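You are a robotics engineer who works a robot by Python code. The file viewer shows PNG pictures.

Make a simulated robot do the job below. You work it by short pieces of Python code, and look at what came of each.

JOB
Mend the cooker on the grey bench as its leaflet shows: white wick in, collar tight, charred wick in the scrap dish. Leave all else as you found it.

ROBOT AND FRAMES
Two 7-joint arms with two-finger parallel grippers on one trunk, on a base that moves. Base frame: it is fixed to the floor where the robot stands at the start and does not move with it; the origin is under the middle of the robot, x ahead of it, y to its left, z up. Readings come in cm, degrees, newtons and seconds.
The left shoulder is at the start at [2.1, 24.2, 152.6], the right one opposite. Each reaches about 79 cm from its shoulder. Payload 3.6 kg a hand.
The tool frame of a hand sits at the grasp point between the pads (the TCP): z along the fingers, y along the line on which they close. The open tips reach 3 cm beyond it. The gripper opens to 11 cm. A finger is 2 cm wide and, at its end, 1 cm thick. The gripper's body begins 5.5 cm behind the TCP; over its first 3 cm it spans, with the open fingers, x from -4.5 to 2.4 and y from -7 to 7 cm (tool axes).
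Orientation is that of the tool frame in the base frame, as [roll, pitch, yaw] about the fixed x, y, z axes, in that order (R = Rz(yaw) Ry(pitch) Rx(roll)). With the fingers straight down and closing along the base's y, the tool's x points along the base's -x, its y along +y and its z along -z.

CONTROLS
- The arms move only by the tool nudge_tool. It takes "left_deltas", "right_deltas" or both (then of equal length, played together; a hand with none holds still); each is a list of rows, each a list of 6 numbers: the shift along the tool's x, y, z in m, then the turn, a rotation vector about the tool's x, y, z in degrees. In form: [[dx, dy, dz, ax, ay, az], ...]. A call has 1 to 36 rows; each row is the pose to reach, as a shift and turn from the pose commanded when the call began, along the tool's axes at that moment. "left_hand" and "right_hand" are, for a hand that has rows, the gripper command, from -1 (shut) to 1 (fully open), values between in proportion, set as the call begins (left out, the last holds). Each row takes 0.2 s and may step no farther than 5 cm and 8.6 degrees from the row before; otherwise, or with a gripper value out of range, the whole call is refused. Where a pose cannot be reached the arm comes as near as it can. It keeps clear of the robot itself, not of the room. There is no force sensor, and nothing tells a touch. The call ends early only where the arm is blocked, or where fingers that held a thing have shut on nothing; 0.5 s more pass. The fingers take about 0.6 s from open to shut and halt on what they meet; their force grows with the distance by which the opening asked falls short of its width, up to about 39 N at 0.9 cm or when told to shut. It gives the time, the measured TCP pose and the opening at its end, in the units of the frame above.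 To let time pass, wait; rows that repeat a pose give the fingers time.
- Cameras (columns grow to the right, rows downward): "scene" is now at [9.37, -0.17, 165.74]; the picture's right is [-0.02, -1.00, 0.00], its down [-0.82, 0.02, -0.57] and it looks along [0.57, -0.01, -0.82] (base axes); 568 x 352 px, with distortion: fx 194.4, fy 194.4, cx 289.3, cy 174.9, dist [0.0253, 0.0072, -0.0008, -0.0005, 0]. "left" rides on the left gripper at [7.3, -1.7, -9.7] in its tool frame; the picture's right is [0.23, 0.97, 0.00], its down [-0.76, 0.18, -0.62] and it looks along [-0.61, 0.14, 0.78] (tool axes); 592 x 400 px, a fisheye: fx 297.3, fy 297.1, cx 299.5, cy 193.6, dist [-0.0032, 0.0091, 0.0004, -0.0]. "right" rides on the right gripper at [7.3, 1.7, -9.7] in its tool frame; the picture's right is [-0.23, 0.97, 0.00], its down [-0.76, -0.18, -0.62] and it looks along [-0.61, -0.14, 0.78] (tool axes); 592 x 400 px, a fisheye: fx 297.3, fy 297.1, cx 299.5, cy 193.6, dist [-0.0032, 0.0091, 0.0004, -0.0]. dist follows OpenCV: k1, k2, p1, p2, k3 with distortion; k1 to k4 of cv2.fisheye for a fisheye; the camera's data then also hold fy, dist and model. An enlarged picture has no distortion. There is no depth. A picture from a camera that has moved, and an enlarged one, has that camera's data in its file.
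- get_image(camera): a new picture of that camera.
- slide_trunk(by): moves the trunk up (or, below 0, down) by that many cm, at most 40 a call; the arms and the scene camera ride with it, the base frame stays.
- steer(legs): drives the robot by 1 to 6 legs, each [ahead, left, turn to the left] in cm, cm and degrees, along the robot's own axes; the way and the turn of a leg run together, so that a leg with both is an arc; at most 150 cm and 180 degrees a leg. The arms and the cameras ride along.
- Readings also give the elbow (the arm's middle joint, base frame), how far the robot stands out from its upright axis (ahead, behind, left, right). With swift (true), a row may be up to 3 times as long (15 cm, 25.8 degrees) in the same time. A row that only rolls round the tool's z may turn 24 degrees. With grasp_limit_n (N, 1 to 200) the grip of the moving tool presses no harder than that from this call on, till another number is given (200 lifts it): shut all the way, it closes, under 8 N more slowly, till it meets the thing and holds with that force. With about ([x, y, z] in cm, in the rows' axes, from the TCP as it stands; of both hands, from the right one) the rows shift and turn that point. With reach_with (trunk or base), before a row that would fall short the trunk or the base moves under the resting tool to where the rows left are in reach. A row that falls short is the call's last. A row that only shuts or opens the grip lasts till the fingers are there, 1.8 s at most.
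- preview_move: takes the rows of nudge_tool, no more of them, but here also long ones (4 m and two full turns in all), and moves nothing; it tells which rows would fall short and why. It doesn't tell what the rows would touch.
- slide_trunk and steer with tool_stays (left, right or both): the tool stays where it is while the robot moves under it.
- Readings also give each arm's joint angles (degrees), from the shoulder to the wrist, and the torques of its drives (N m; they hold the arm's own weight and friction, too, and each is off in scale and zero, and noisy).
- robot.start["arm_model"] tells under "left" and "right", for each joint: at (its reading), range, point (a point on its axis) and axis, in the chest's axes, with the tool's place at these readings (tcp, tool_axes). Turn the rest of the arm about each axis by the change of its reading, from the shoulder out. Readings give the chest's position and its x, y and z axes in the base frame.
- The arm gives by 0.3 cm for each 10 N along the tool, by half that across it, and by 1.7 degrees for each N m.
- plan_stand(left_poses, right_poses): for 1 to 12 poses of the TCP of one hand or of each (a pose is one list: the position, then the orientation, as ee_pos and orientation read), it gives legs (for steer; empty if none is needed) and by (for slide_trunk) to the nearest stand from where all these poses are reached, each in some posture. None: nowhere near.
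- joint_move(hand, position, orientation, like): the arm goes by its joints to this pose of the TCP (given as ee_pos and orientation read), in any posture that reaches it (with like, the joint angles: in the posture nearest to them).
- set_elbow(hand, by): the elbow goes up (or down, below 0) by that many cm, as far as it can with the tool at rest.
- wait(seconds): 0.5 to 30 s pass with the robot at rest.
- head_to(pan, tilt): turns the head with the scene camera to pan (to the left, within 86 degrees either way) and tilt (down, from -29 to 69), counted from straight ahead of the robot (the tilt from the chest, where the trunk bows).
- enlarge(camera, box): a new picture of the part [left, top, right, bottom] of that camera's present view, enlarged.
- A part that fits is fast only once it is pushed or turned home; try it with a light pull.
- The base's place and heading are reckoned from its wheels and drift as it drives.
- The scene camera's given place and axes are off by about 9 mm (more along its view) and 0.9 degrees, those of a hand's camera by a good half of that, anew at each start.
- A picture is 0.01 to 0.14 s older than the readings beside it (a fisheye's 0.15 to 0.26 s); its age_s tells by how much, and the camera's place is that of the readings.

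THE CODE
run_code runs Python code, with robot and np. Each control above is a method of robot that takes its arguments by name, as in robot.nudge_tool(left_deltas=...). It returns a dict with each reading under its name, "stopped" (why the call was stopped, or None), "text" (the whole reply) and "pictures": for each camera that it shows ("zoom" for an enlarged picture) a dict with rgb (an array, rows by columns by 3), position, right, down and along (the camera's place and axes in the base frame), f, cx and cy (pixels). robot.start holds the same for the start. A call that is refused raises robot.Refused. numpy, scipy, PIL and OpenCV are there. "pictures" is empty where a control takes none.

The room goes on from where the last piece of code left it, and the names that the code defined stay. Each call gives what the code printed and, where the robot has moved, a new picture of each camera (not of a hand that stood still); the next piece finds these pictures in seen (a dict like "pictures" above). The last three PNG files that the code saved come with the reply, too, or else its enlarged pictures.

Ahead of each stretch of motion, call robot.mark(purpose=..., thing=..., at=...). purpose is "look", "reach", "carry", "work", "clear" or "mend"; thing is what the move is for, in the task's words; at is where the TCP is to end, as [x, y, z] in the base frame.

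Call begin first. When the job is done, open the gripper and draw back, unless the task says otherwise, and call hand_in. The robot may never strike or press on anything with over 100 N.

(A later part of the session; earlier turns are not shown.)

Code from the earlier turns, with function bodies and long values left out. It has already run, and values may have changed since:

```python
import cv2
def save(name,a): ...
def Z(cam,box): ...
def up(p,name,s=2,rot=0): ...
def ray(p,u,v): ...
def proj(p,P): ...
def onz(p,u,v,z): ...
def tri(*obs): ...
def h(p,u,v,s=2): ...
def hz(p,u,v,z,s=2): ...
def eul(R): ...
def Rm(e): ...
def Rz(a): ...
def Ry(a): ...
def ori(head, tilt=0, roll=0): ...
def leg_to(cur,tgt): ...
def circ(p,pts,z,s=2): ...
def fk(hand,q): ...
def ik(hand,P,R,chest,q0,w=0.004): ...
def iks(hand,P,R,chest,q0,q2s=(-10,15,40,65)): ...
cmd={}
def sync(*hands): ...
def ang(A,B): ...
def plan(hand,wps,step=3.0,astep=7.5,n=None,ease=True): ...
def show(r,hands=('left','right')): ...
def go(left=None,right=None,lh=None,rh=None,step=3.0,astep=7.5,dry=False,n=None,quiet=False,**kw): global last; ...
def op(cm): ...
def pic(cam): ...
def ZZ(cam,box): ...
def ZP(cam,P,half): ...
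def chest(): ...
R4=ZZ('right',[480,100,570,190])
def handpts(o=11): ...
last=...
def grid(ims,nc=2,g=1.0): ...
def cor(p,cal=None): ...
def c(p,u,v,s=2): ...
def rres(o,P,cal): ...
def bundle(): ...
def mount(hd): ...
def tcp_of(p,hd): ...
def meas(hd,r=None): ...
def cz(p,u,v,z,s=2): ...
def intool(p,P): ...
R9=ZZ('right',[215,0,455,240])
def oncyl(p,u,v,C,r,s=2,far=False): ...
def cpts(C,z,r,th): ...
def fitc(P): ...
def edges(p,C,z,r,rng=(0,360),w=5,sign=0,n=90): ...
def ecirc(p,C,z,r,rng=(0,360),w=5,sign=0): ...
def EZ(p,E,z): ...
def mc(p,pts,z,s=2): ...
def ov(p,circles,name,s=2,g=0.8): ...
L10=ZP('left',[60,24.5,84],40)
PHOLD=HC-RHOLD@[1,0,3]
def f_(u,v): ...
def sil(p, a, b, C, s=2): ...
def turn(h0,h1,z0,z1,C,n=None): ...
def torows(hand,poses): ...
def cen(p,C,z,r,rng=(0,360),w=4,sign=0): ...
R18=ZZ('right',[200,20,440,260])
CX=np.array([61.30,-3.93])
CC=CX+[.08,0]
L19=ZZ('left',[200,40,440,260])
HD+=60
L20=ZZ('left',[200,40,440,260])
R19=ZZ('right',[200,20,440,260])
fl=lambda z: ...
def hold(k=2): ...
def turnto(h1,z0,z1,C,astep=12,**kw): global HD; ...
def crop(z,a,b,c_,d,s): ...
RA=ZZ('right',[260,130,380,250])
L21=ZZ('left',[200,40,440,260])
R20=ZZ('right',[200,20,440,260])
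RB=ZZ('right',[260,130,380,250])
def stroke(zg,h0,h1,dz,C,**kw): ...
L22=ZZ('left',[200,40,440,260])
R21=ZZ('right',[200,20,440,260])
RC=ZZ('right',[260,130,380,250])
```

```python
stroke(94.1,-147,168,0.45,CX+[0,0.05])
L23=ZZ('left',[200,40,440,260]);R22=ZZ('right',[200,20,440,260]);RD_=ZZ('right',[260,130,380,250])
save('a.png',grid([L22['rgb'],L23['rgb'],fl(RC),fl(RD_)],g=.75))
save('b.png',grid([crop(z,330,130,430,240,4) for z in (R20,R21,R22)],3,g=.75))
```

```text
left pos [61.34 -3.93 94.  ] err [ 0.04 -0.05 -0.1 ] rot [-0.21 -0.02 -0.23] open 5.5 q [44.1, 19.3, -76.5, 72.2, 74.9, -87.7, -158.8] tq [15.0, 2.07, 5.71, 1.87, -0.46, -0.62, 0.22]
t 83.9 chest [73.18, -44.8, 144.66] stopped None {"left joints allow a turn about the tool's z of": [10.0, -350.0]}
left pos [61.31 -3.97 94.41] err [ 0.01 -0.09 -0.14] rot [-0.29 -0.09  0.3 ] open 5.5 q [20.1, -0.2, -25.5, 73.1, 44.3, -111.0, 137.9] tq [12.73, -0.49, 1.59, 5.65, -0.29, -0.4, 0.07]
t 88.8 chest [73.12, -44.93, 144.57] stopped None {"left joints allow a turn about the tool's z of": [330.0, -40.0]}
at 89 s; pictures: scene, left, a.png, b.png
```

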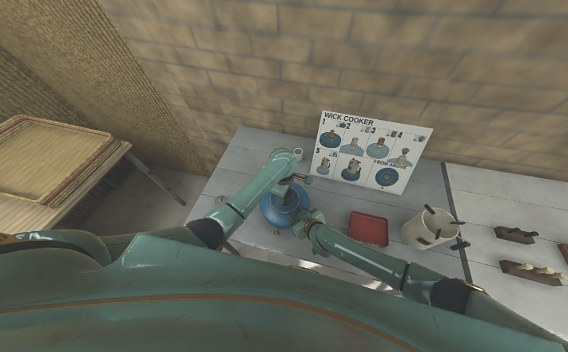

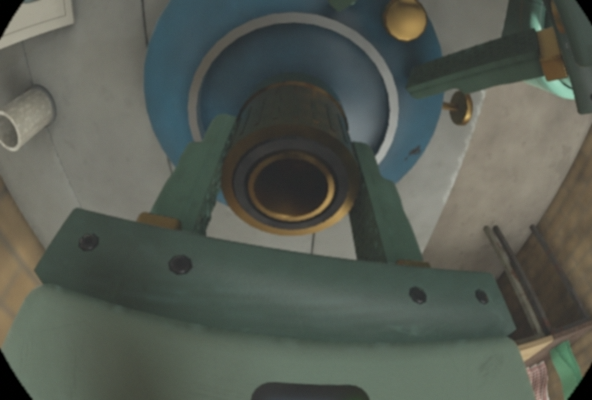

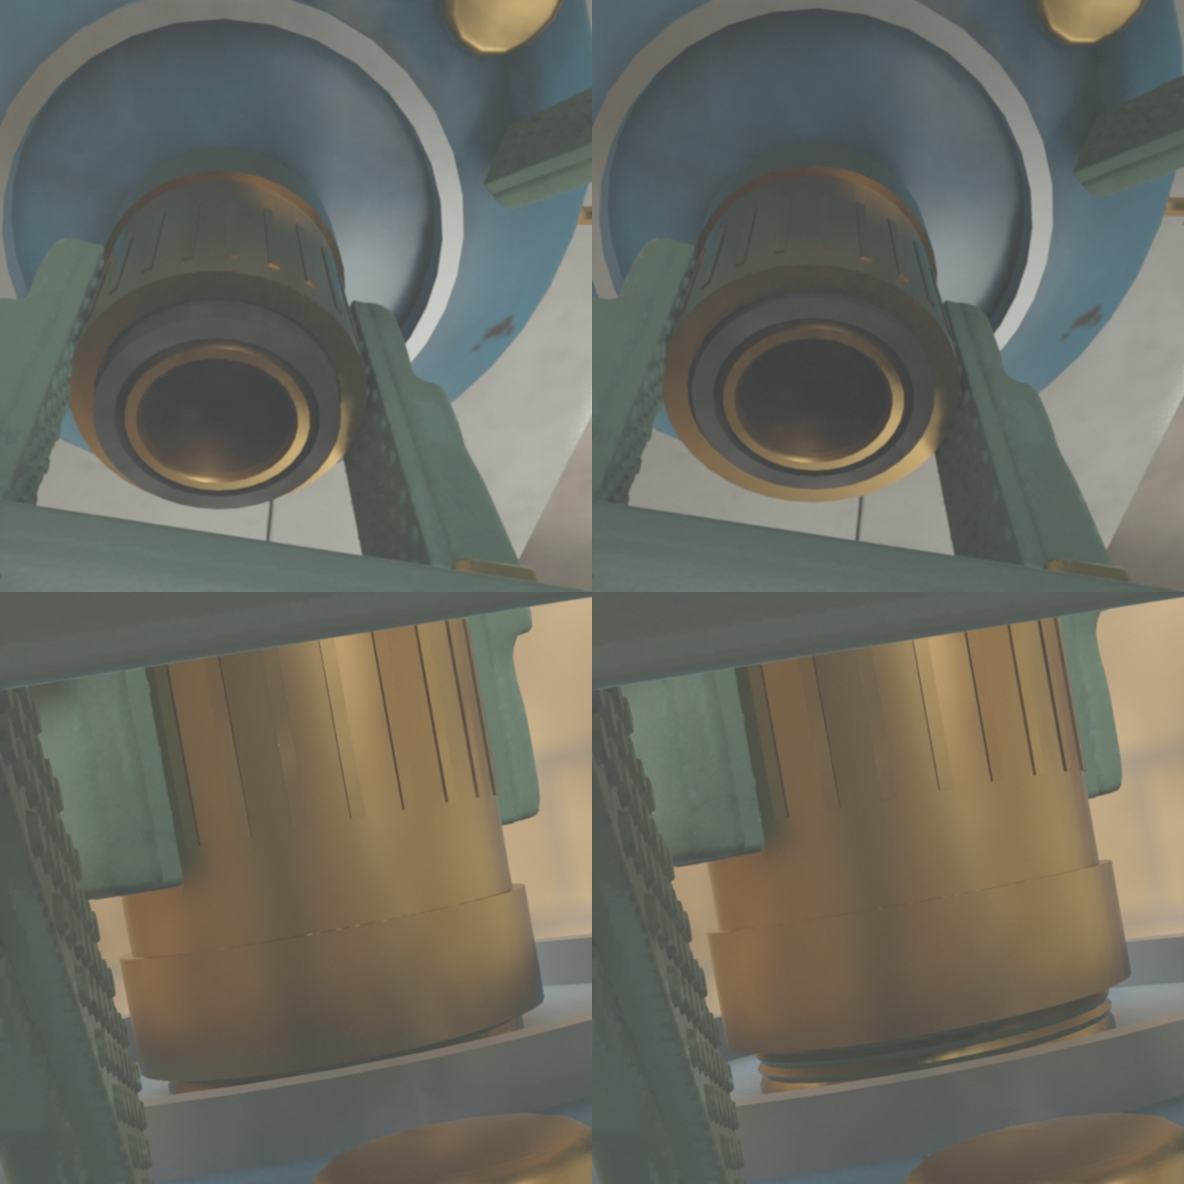

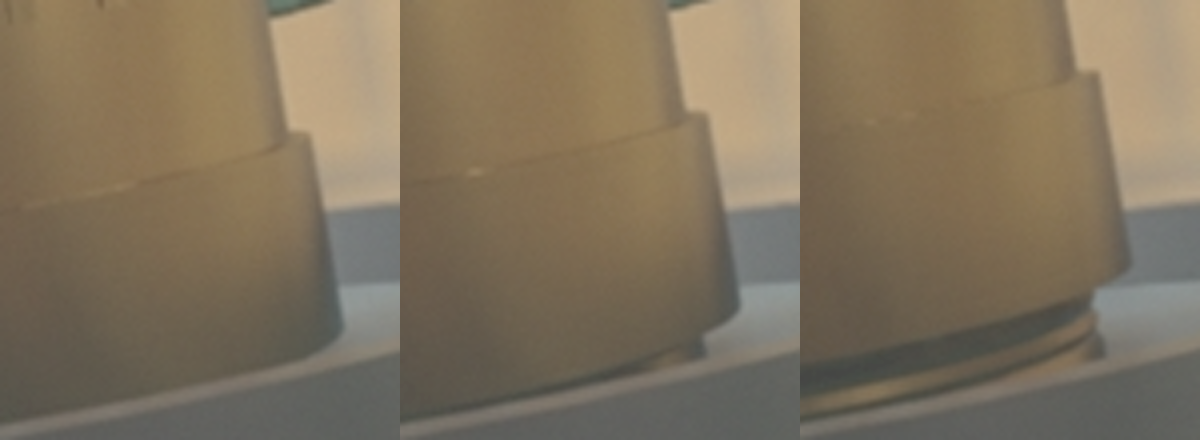

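```python
CC=CX+[0,0.05];COLG=meas('left')
robot.mark(purpose='carry',thing='collar',at=[44,-12,85.8])
r=go(left=[(np.r_[CC,95.3],None,.4)])
if meas('left')[0][2]>95.0:
    go(left=[(np.r_[CC,103],None,1.6)])
L24=ZZ('left',[200,0,440,240]);R23=ZZ('right',[200,20,440,260]);S23=ZZ('scene',[262,165,332,235])
up(L24,'a.png');up(R23,'b.png',2,2);up(S23,'c.png')
```

```text
left pos [61.32 -3.9  95.37] err [ 0.02 -0.02  0.07] rot [-0.09  0.16  0.06] open 5.5 q [20.3, 0.4, -26.1, 74.7, 45.8, -112.9, 139.4] tq [12.7, -2.07, 1.53, 5.11, 0.2, -0.12, 0.09]
t 89.7 chest [73.04, -44.85, 144.62] stopped None {"left joints allow a turn about the tool's z of": [330.0, -40.0]}
left pos [ 61.4   -3.88 102.96] err [ 0.1  -0.   -0.04] rot [-0.24  0.08  0.09] open 5.5 q [19.0, -5.9, -17.3, 88.5, 52.4, -137.9, 148.0] tq [12.63, -2.86, 0.43, 4.57, 0.04, -0.2, 0.18]
t 91.3 chest [73.04, -44.82, 144.61] stopped None {"left joints allow a turn about the tool's z of": [340.0, -10.0]}
at 91 s; pictures: scene, left, a.png, b.png, c.png
```

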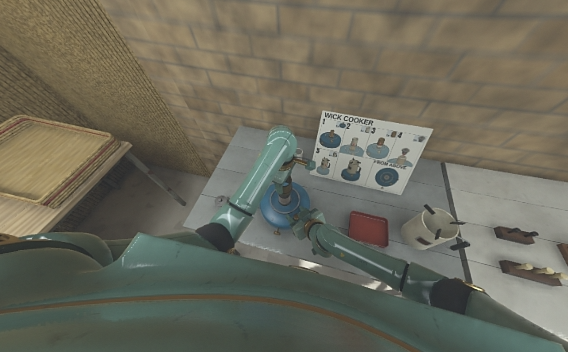

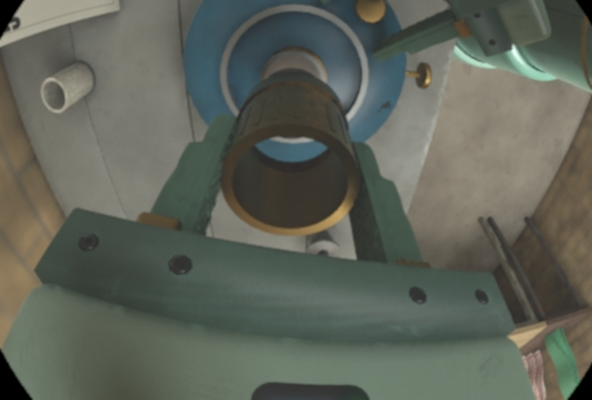

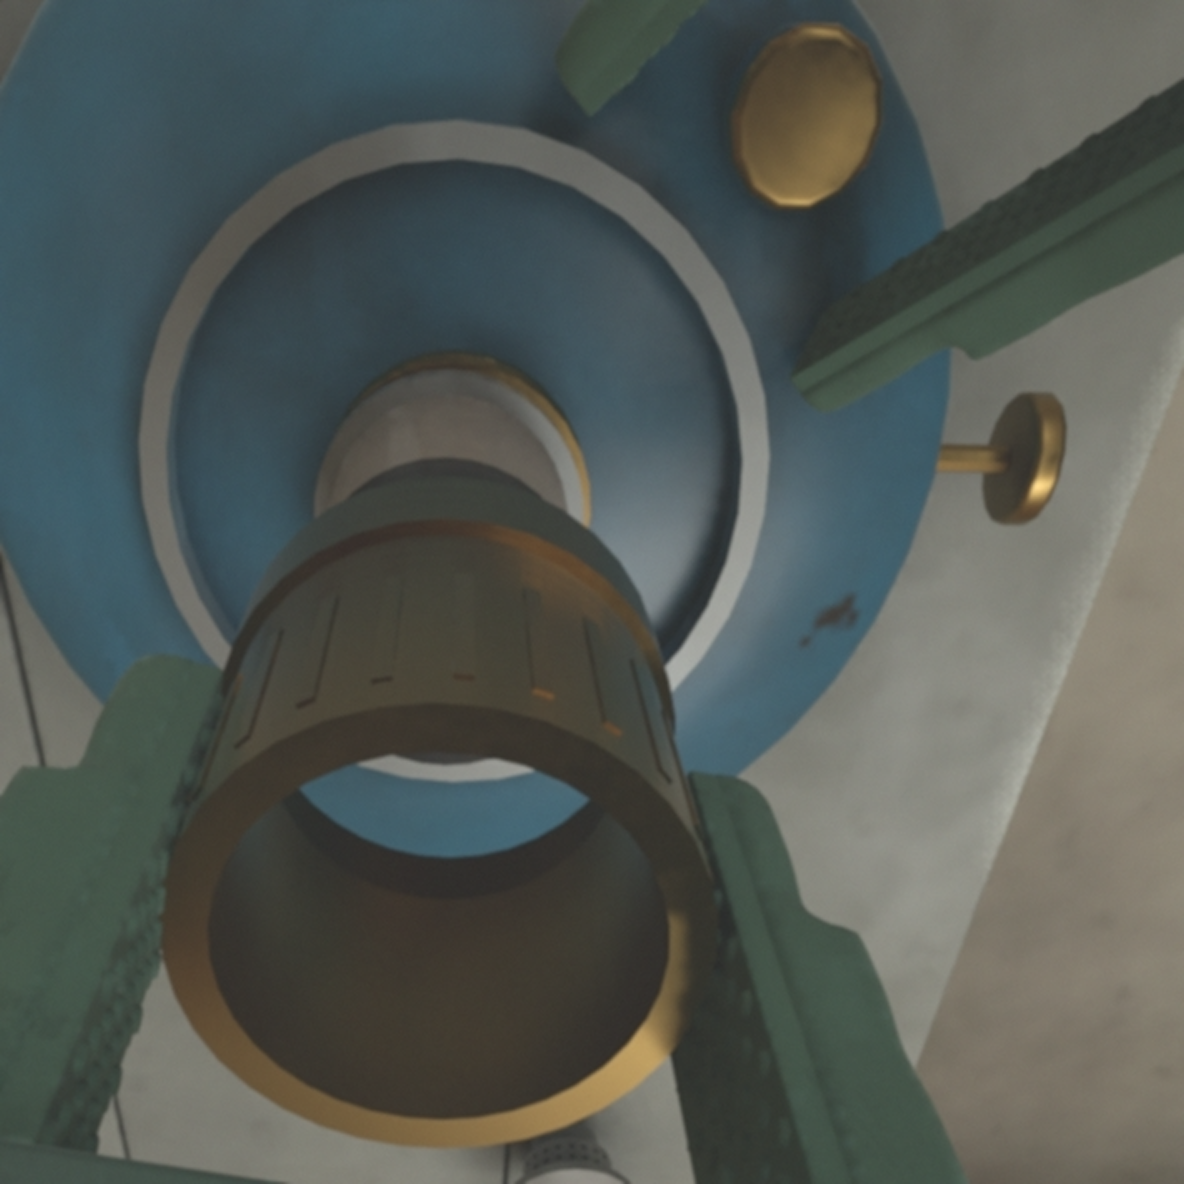

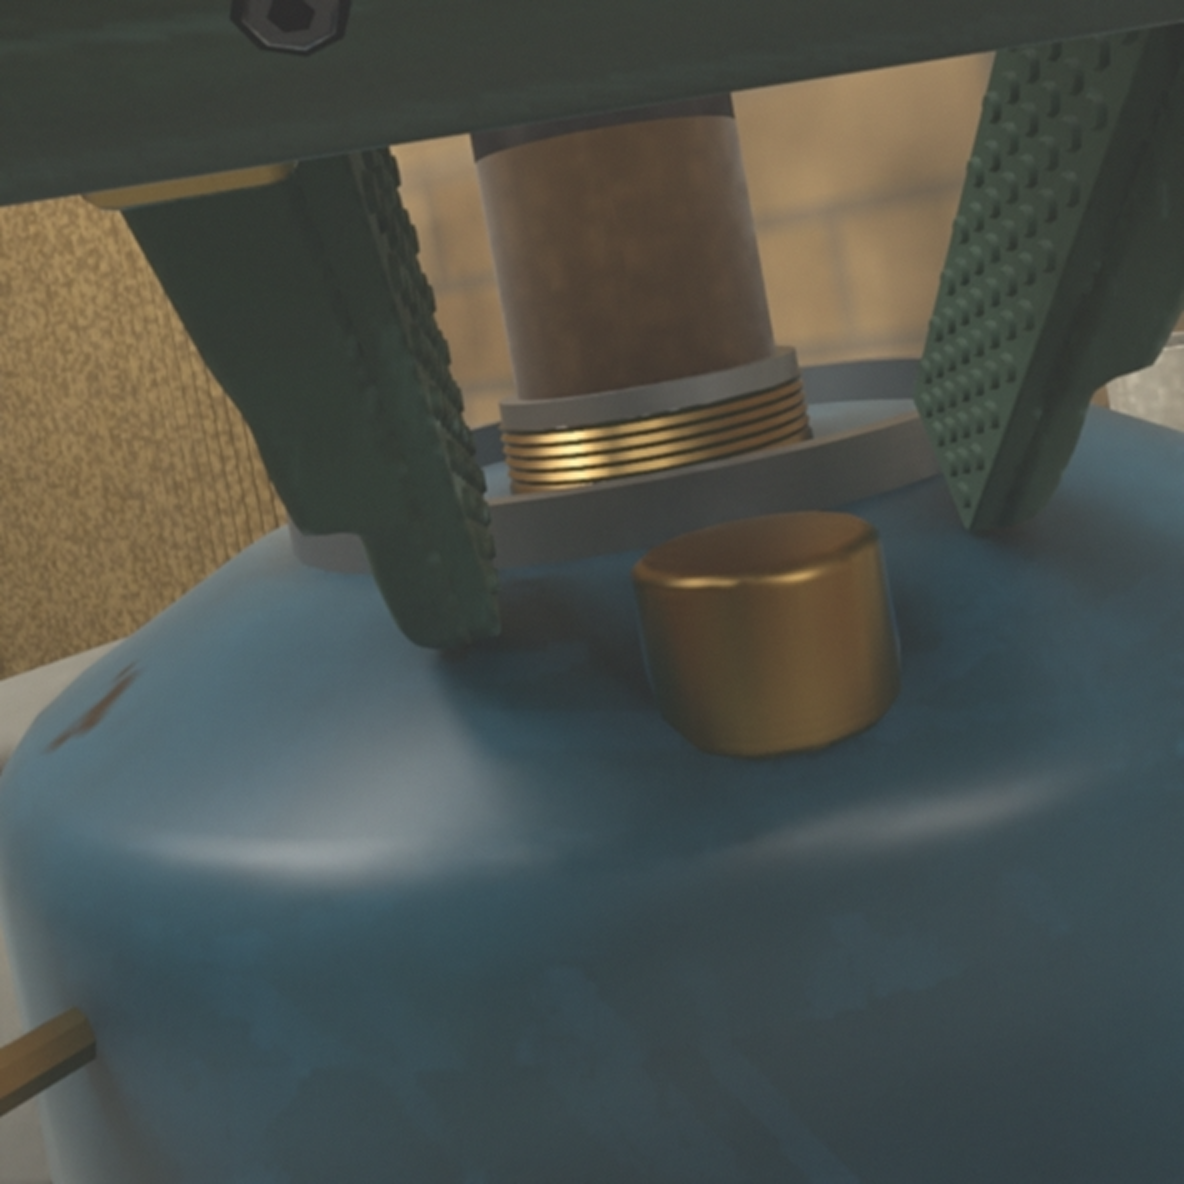

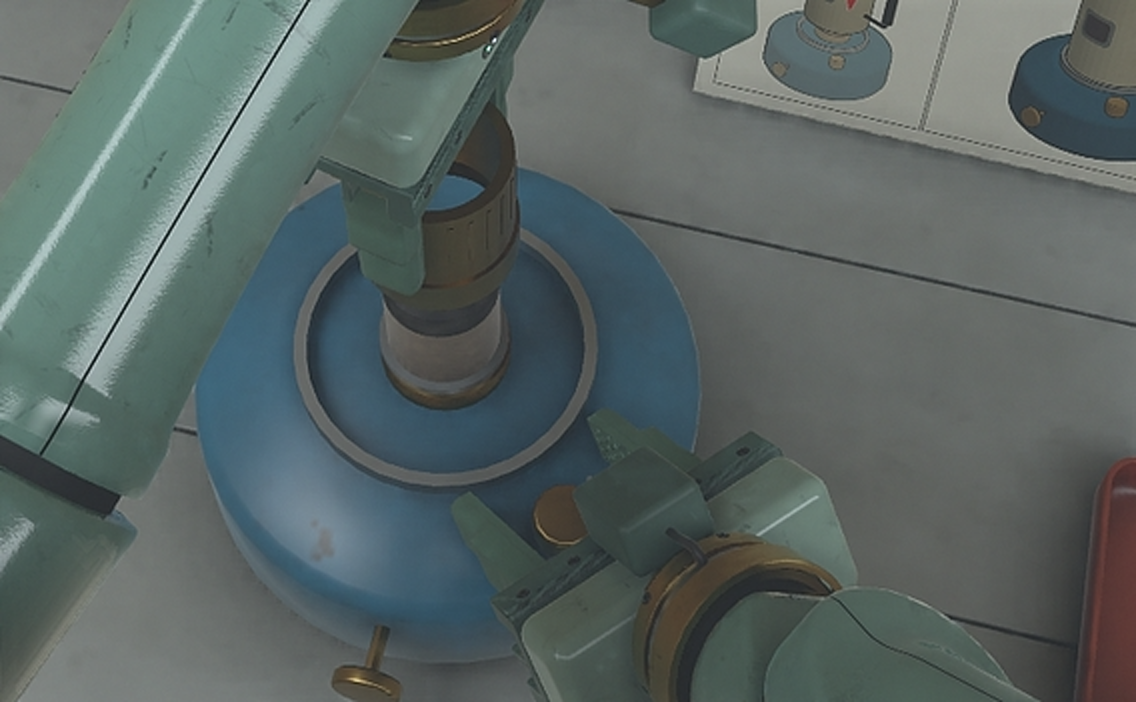

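```python
for n,uv,r_ in [('flange top',(660,383),2.5),('flange bottom',(665,412),2.5),('black',(610,126),2.23)]: print(n,oncyl(R23,*f_(*uv),CX,r_))
L25=ZP('left',[60.5,24.2,83.5],40);RW0=ZZ('right',[260,130,380,250])
CP=np.array([44,-12,85.8]);RW=ori(135,50);PW=np.r_[CX,92.8]-RW[:,2]
RDI=ori(100,50);PDI=np.array([96,-5.6,92.8-89.2+80.5])-RDI[:,2]
go(right=[(PHOLD+[0,0,3.3],RW),(PW,RW),(PW+[0,0,8],RW),(PW+[12,-1,8],ori(122,50)),(PDI+[-3,0,8],RDI),(PDI,RDI)],dry=True)
kw=dict(left=[([53,-8,103],None),(CP+[1,0,11],None),(CP+[0,0,6],None),(CP+[0,0,1.2],None,2)],right=[(PHOLD+[0,0,3.3],RW)])
go(**kw,dry=True)
up(L25,'a.png')
```

```text
flange top [63.12 -5.64 89.49]
flange bottom [63.12 -5.65 89.05]
black [62.9  -5.48 93.45]
22 every row is in reach
12 every row is in reach
at 91 s; pictures: scene, a.png
```

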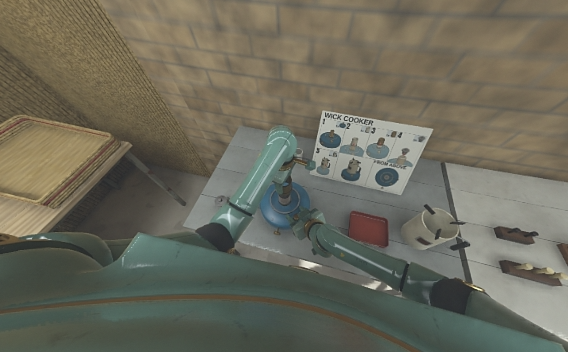

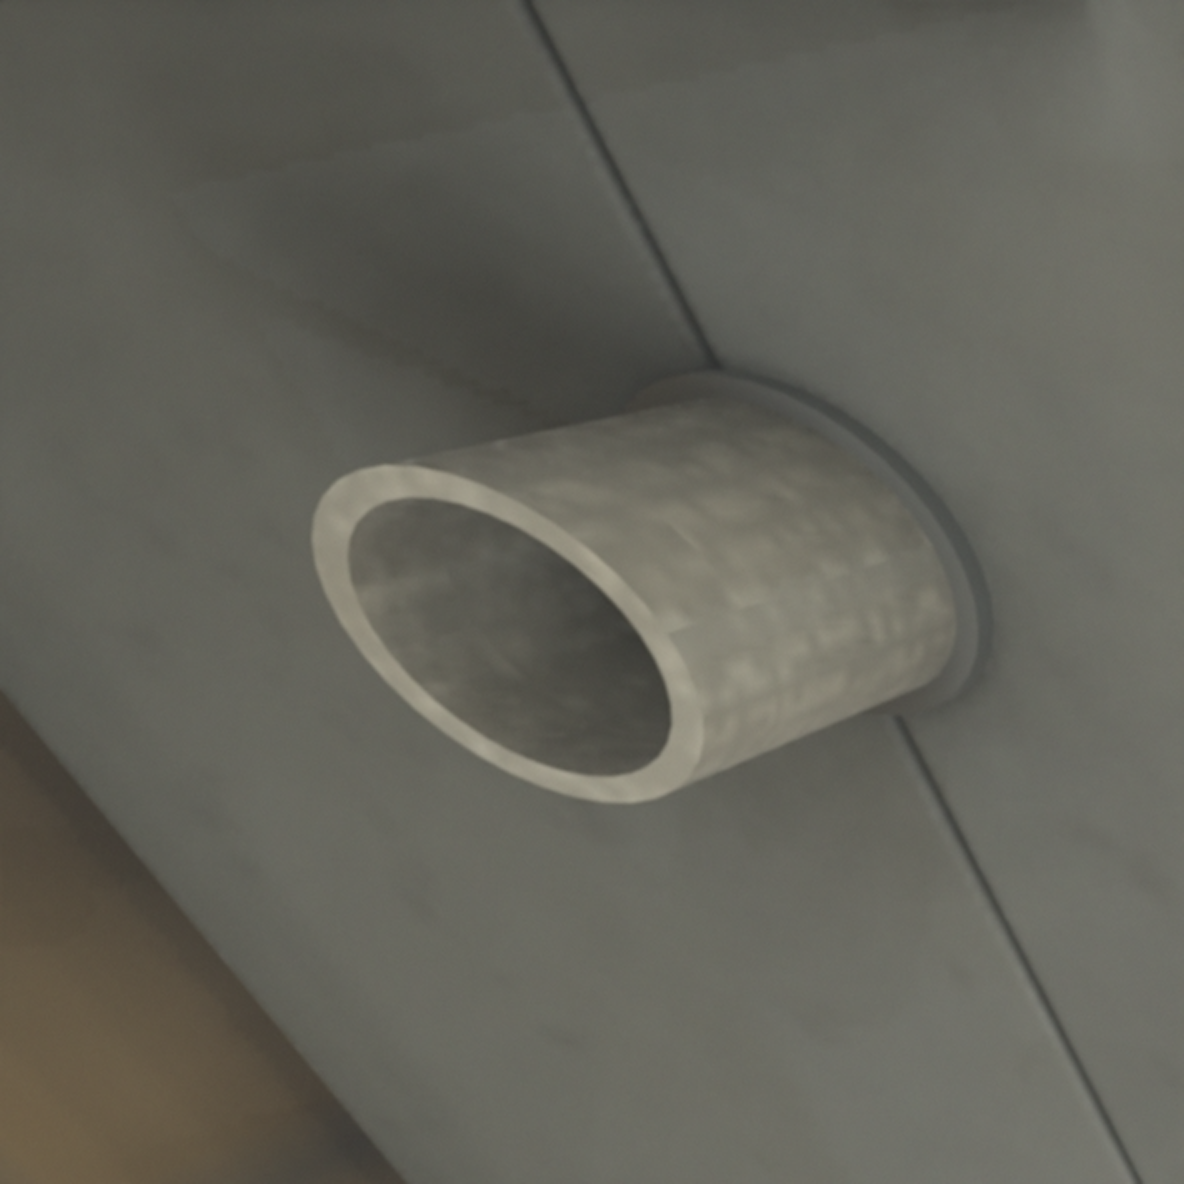

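```python
go(**kw)
R24=ZZ('right',[200,20,440,260]);R25=ZP('right',[44,-12,84],40)
robot.mark(purpose='reach',thing='charred wick',at=list(PW))
go(left=[(CP+[0,0,-.05],None,.3)],right=[(PW+[-.1,0,0],RW,1.5)],rh=op(6.8))
R26=ZZ('right',[200,20,440,260]);R27=ZP('right',[44,-12,84],40);L26=ZZ('left',[200,0,440,240])
up(R26,'a.png');save('b.png',grid([fl(R25),fl(R27),L24['rgb'],L26['rgb']],g=.75))
```

```text
left pos [ 43.95 -11.96  86.95] err [-0.05  0.04 -0.05] rot [-0.14  0.12  0.15] open 5.5 q [2.9, 16.5, -13.3, 79.3, 44.8, -93.6, 115.0] tq [8.09, 3.71, 2.8, 4.75, 0.04, -0.23, 0.16]
right pos [67.8  -9.88 93.48] err [ 0.13  0.03 -0.06] rot [ 0.12  0.08 -0.36] open 5.24 q [26.0, 16.8, -83.2, 83.3, 155.7, 38.8, -132.5] tq [8.42, -1.65, 2.15, 4.97, -0.23, -0.57, -0.26]
t 94.7 chest [73.04, -44.73, 144.53] stopped None {"left joints allow a turn about the tool's z of": [310.0, -80.0], "right joints allow a turn about the tool's z of": [330.0, -100.0]}
left pos [ 44.02 -11.95  85.75] err [ 0.02  0.05 -0.  ] rot [-0.1   0.13  0.02] open 5.5 q [3.7, 16.2, -14.0, 76.1, 43.6, -90.3, 113.3] tq [7.73, 4.0, 2.58, 4.54, 0.2, -0.19, 0.17]
right pos [61.76 -4.33 93.49] err [0.02 0.14 0.04] rot [ 0.05  0.16 -0.41] open 6.73 q [33.6, 3.5, -85.1, 64.5, 163.6, 33.0, -131.3] tq [10.96, -3.19, 1.89, 4.72, -0.1, -0.45, -0.37]
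t 96.5 chest [73.04, -44.78, 144.54] stopped None {"left joints allow a turn about the tool's z of": [310.0, -80.0], "right joints allow a turn about the tool's z of": [300.0, -110.0]}
at 96 s; pictures: scene, right, left, a.png, b.png
```

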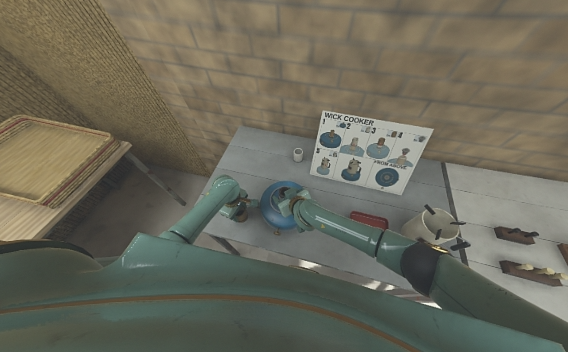

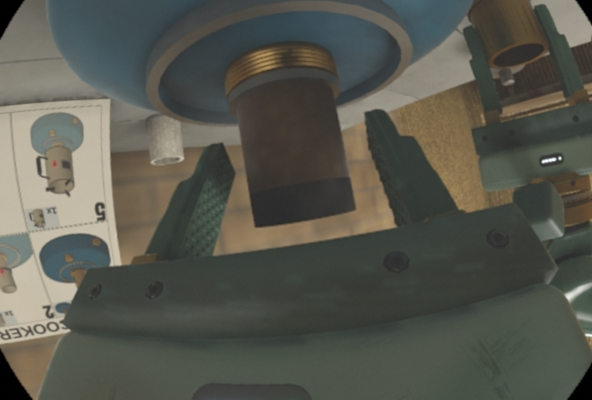

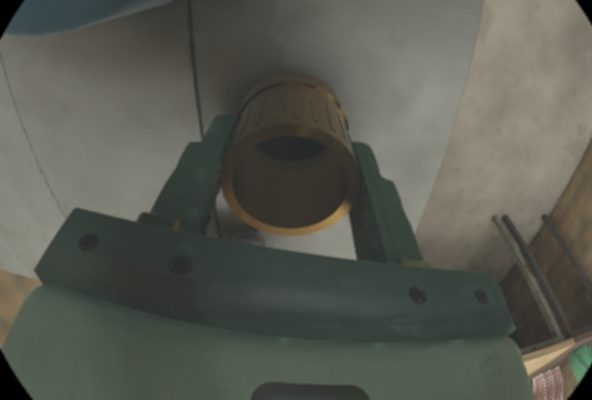

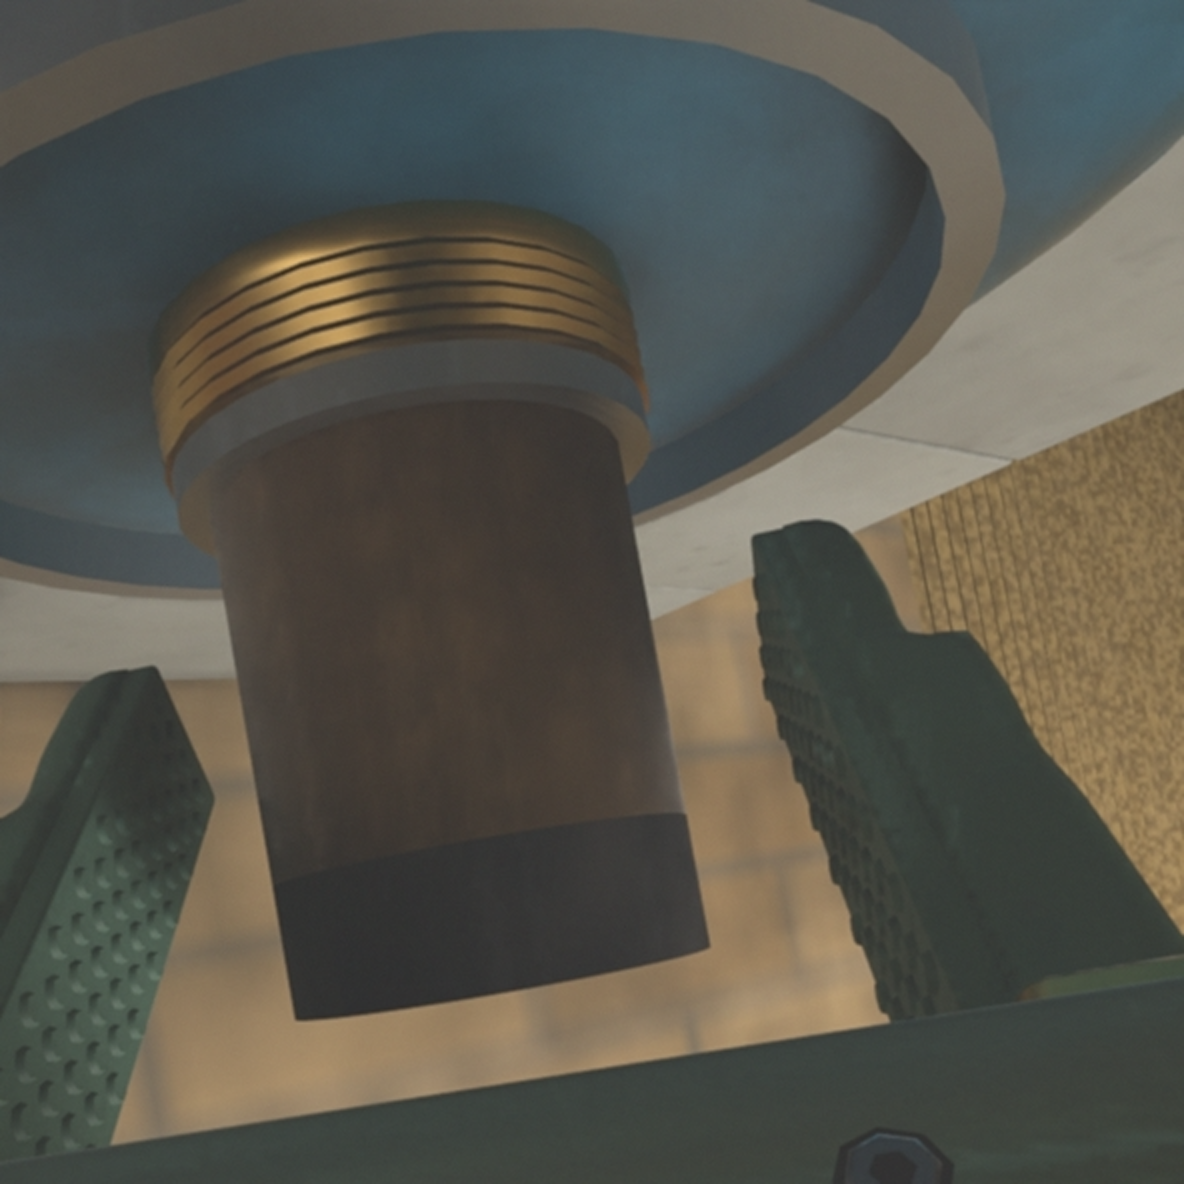

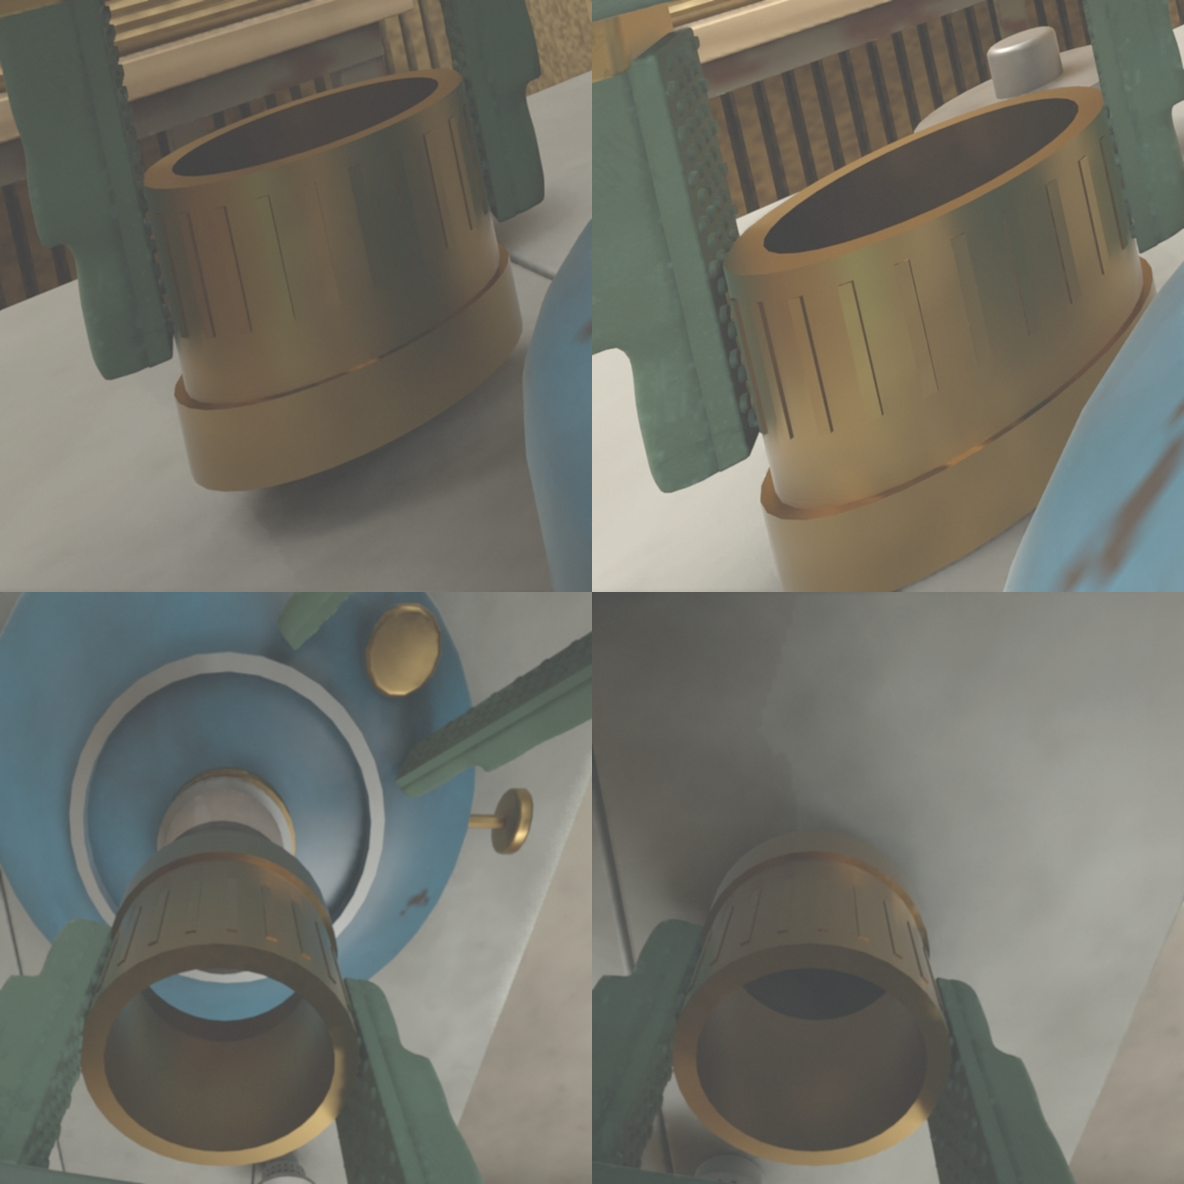

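```python
print(sil(R26,(241,690),(652,625),CX),intool(R26,np.r_[CX,92.8]))
COLP=meas('left');COLPcmd=cmd['left'];PWc=cmd['right'][0]
go(right=[(PWc+[0,0,8],RW,1)],dry=True)
go(left=[(cmd['left'][0],None)],right=[(PWc,RW)],lh=op(7.5),rh=-1,n=1)
R28=ZZ('right',[200,20,440,260]);L27=ZZ('left',[200,0,440,240])
robot.mark(purpose='work',thing='charred wick',at=list(PWc+[0,0,8]))
go(right=[(PWc+[0,0,1.0],RW,.4)],left=[(CP+[0,0,6],None,2)])
R29=ZZ('right',[200,20,440,260]);L28=ZZ('left',[200,0,440,240])
save('a.png',grid([fl(R28),fl(R29),L27['rgb'],L28['rgb']],g=.75))
```

```text
(array([-0.02, -0.02]), np.float64(2.1186291057776026)) [0.14 0.04 0.91]
9 every row is in reach
left pos [ 43.86 -12.1   85.7 ] err [-0.14 -0.1  -0.05] rot [-0.13  0.18  0.05] open 7.49 q [3.6, 16.3, -14.0, 76.0, 43.6, -90.2, 113.3] tq [7.95, 4.02, 2.23, 4.46, 0.12, -0.19, 0.13]
right pos [61.78 -4.31 93.49] err [0.04 0.16 0.05] rot [ 0.02  0.13 -0.41] open 4.27 q [33.7, 3.5, -85.2, 64.4, 163.7, 33.0, -131.3] tq [10.71, -3.85, 2.59, 4.54, -0.15, -0.61, -0.29]
t 97.5 chest [73.07, -44.82, 144.54] stopped None {"left joints allow a turn about the tool's z of": [310.0, -80.0], "right joints allow a turn about the tool's z of": [300.0, -110.0]}
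left pos [ 43.77 -11.92  91.74] err [-0.23  0.08 -0.06] rot [-0.19  0.11  0.07] open 7.49 q [0.9, 16.7, -9.7, 90.7, 50.4, -107.0, 120.8] tq [8.63, 3.56, 2.44, 5.03, 0.2, -0.24, 0.17]
right pos [61.97 -4.36 94.51] err [0.22 0.11 0.07] rot [ 0.05  0.08 -0.32] open 4.27 q [38.1, 4.7, -91.5, 67.4, 163.6, 35.8, -125.3] tq [11.97, -3.01, 3.27, 4.75, -0.39, -0.53, -0.27]
t 99.1 chest [73.13, -44.81, 144.51] stopped None {"left joints allow a turn about the tool's z of": [320.0, -70.0], "right joints allow a turn about the tool's z of": [300.0, -110.0]}
at 99 s; pictures: scene, right, left, a.png
```

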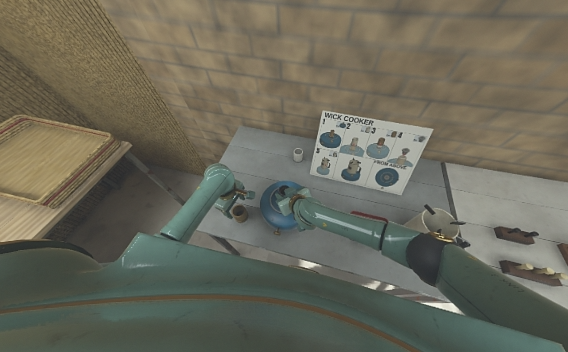

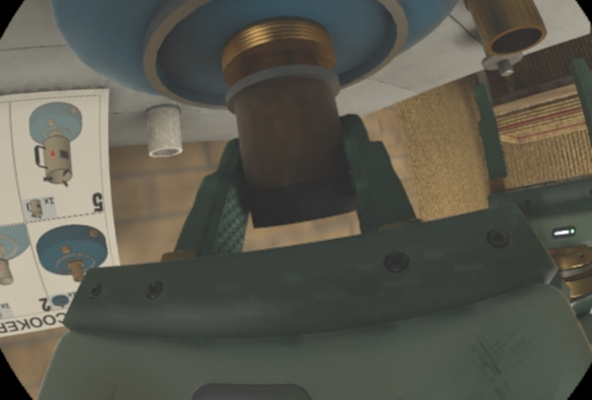

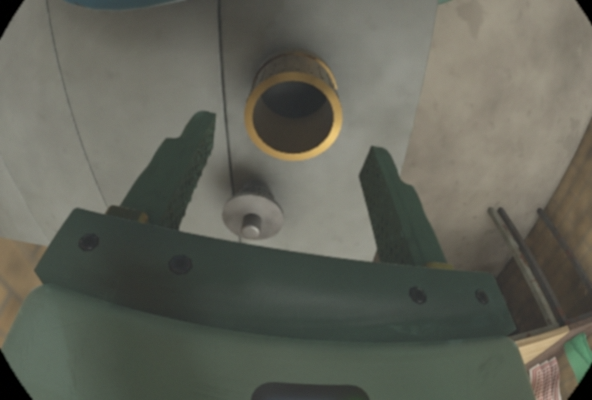

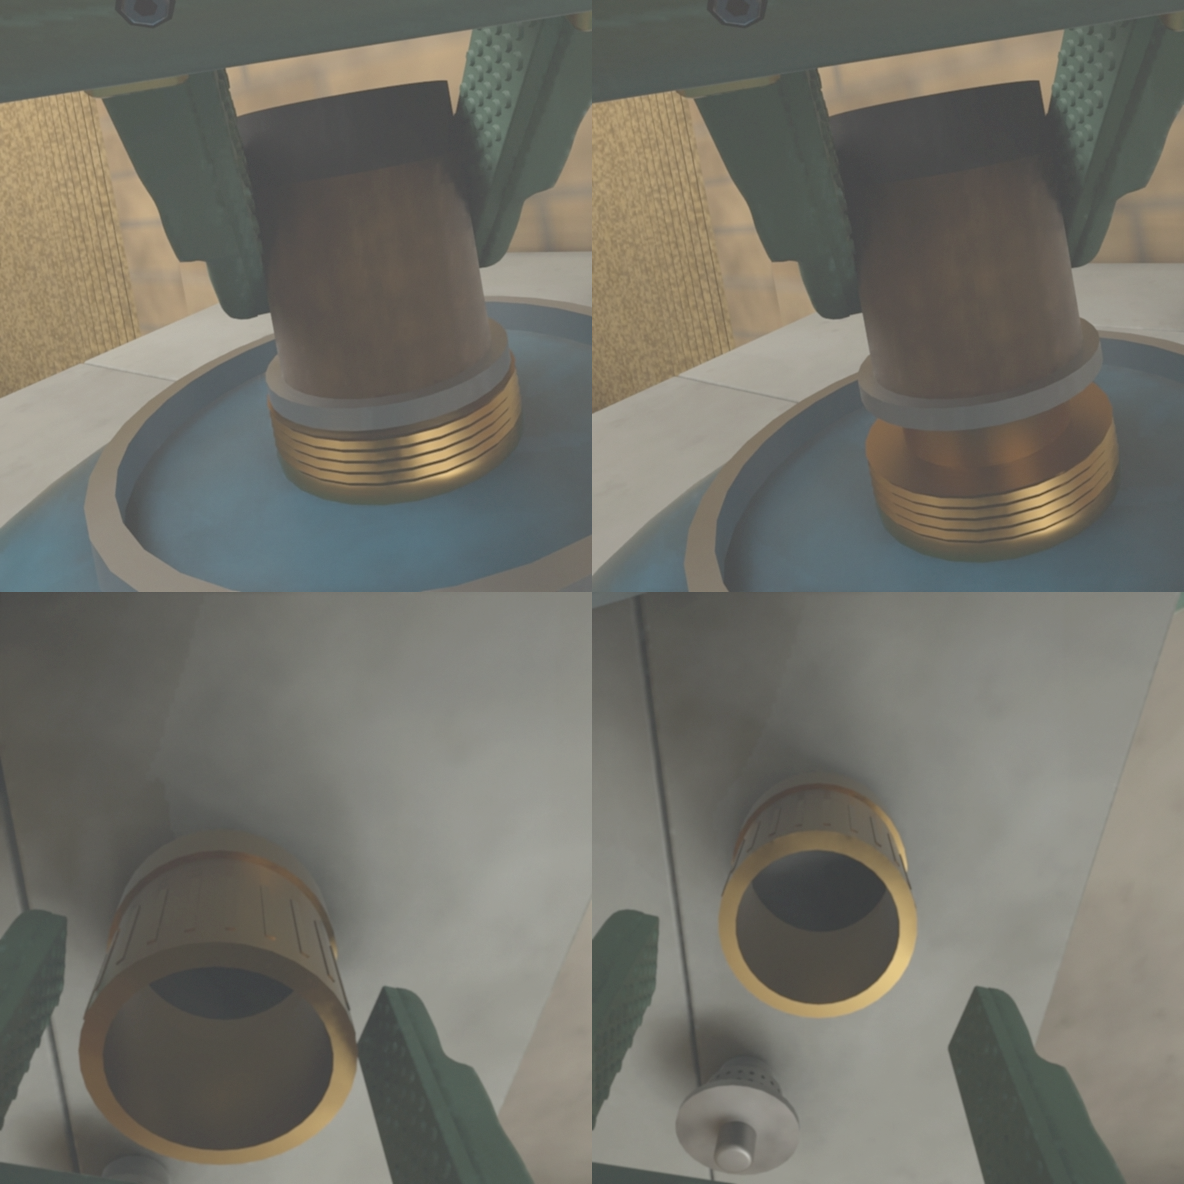

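```python
go(right=[(PWc+[-.15,0,2,][:3],RW,.8),(PWc+[-.15,0,8],RW,1.2)])
R30=ZZ('right',[200,0,440,240])
for z in (85.8,86.1,86.4):
    f=mc(L25,[(349,560),(420,498),(540,543),(640,640),(672,720),(600,776),(490,740),(385,650)],z);g=mc(L10,[(325,600),(360,535),(490,495),(610,527),(667,620),(655,665)],z);print(z,f,g,cz(R9,129,188,z,1),cz(R4,343,424,z,1))
PDI=np.array([96,-5.6,93.49-89.05+80.5])-RDI[:,2]*[1,1,0]
robot.mark(purpose='carry',thing='charred wick',at=list(PDI))
kw=dict(right=[(PW+[12,-1,8],ori(122,50)),(PDI+[-6,0,11],ori(103,50)),(PDI+[-1,0,6],RDI),(PDI+[0,0,1.5],RDI,2)],left=[([45,-7,97],ori(140,8)),([53,6,97],ori(82,42))])
go(**kw,dry=True)
save('a.png',fl(R30))
```

```text
right pos [ 61.67  -4.57 101.14] err [ 0.08 -0.1  -0.3 ] rot [ 0.12  0.4  -0.12] open 4.27 q [81.2, -12.2, -146.6, 84.1, 164.7, 49.6, -61.2] tq [13.07, -0.51, 3.23, -1.17, -0.25, 0.1, -0.3]
t 101.2 chest [73.1, -44.81, 144.47] stopped None {"right joints allow a turn about the tool's z of": [0.0, 0.0]}
85.8 [60.88 24.22  1.87  0.02] [60.72 24.12  1.87  0.02] [60.3  24.67 85.8 ] [60.37 24.45 85.8 ]
86.1 [60.97 23.9   1.85  0.02] [60.74 23.77  1.85  0.02] [60.49 24.21 86.1 ] [60.7  24.18 86.1 ]
86.4 [61.05 23.59  1.82  0.02] [60.76 23.43  1.83  0.02] [60.67 23.74 86.4 ] [61.04 23.91 86.4 ]
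16 every row is in reach
at 101 s; pictures: scene, right, a.png
```

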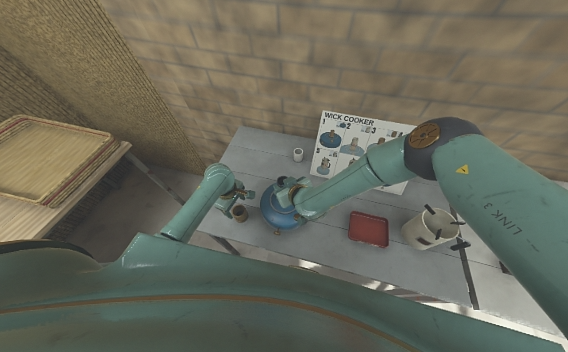

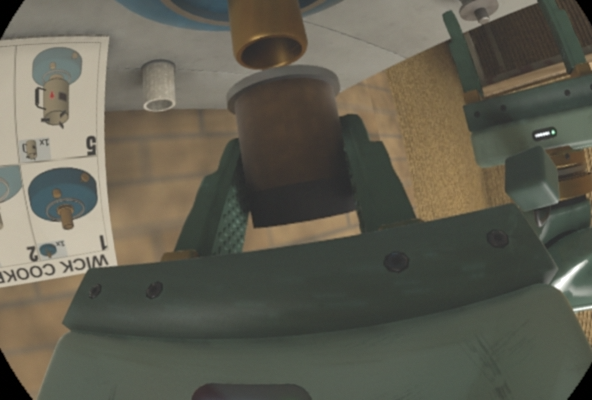

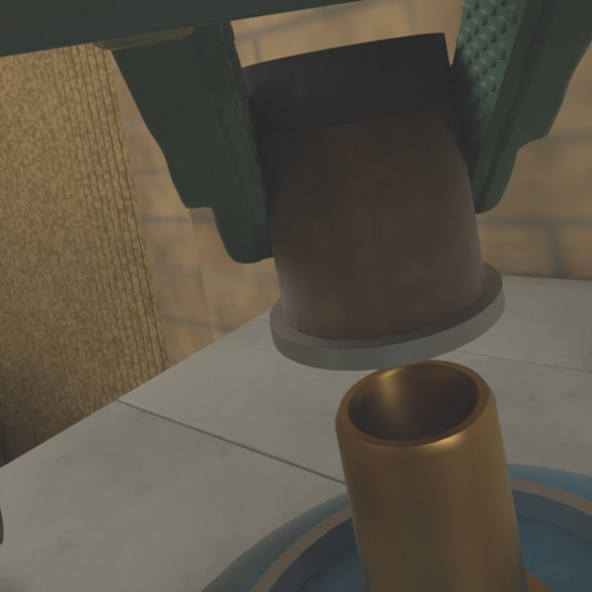

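```python
go(**kw,lh=op(7.0))
R31=ZZ('right',[150,0,450,260]);up(R31,'a.png',2,2);S24=ZZ('scene',[330,190,410,270]);up(S24,'b.png')
L29=ZP('left',[60.7,24,83.5],50);up(L29,'c.png');print(last['right_elbow'],last['left_elbow'])
```

```text
left pos [53.1   6.05 97.07] err [0.1  0.05 0.07] rot [ 0.11  0.15 -0.27] open 7.04 q [23.4, 26.5, -47.2, 80.4, 22.4, -51.1, 53.0] tq [11.44, 3.22, 4.52, 3.53, -0.25, 0.14, 0.12]
right pos [96.21 -6.49 86.27] err [ 0.07 -0.13 -0.17] rot [0.06 0.18 0.02] open 4.27 q [44.9, 34.1, -123.2, 76.2, 129.0, 56.7, -58.9] tq [10.36, 4.47, 1.25, 1.74, -0.19, 0.21, -0.38]
t 104.9 chest [73.04, -44.72, 144.61] stopped None {"left joints allow a turn about the tool's z of": [310.0, -130.0], "right joints allow a turn about the tool's z of": [320.0, -120.0]}
[112.27, -24.64, 124.15] [36.54, -30.27, 119.05]
at 105 s; pictures: scene, right, left, a.png, b.png, c.png
```

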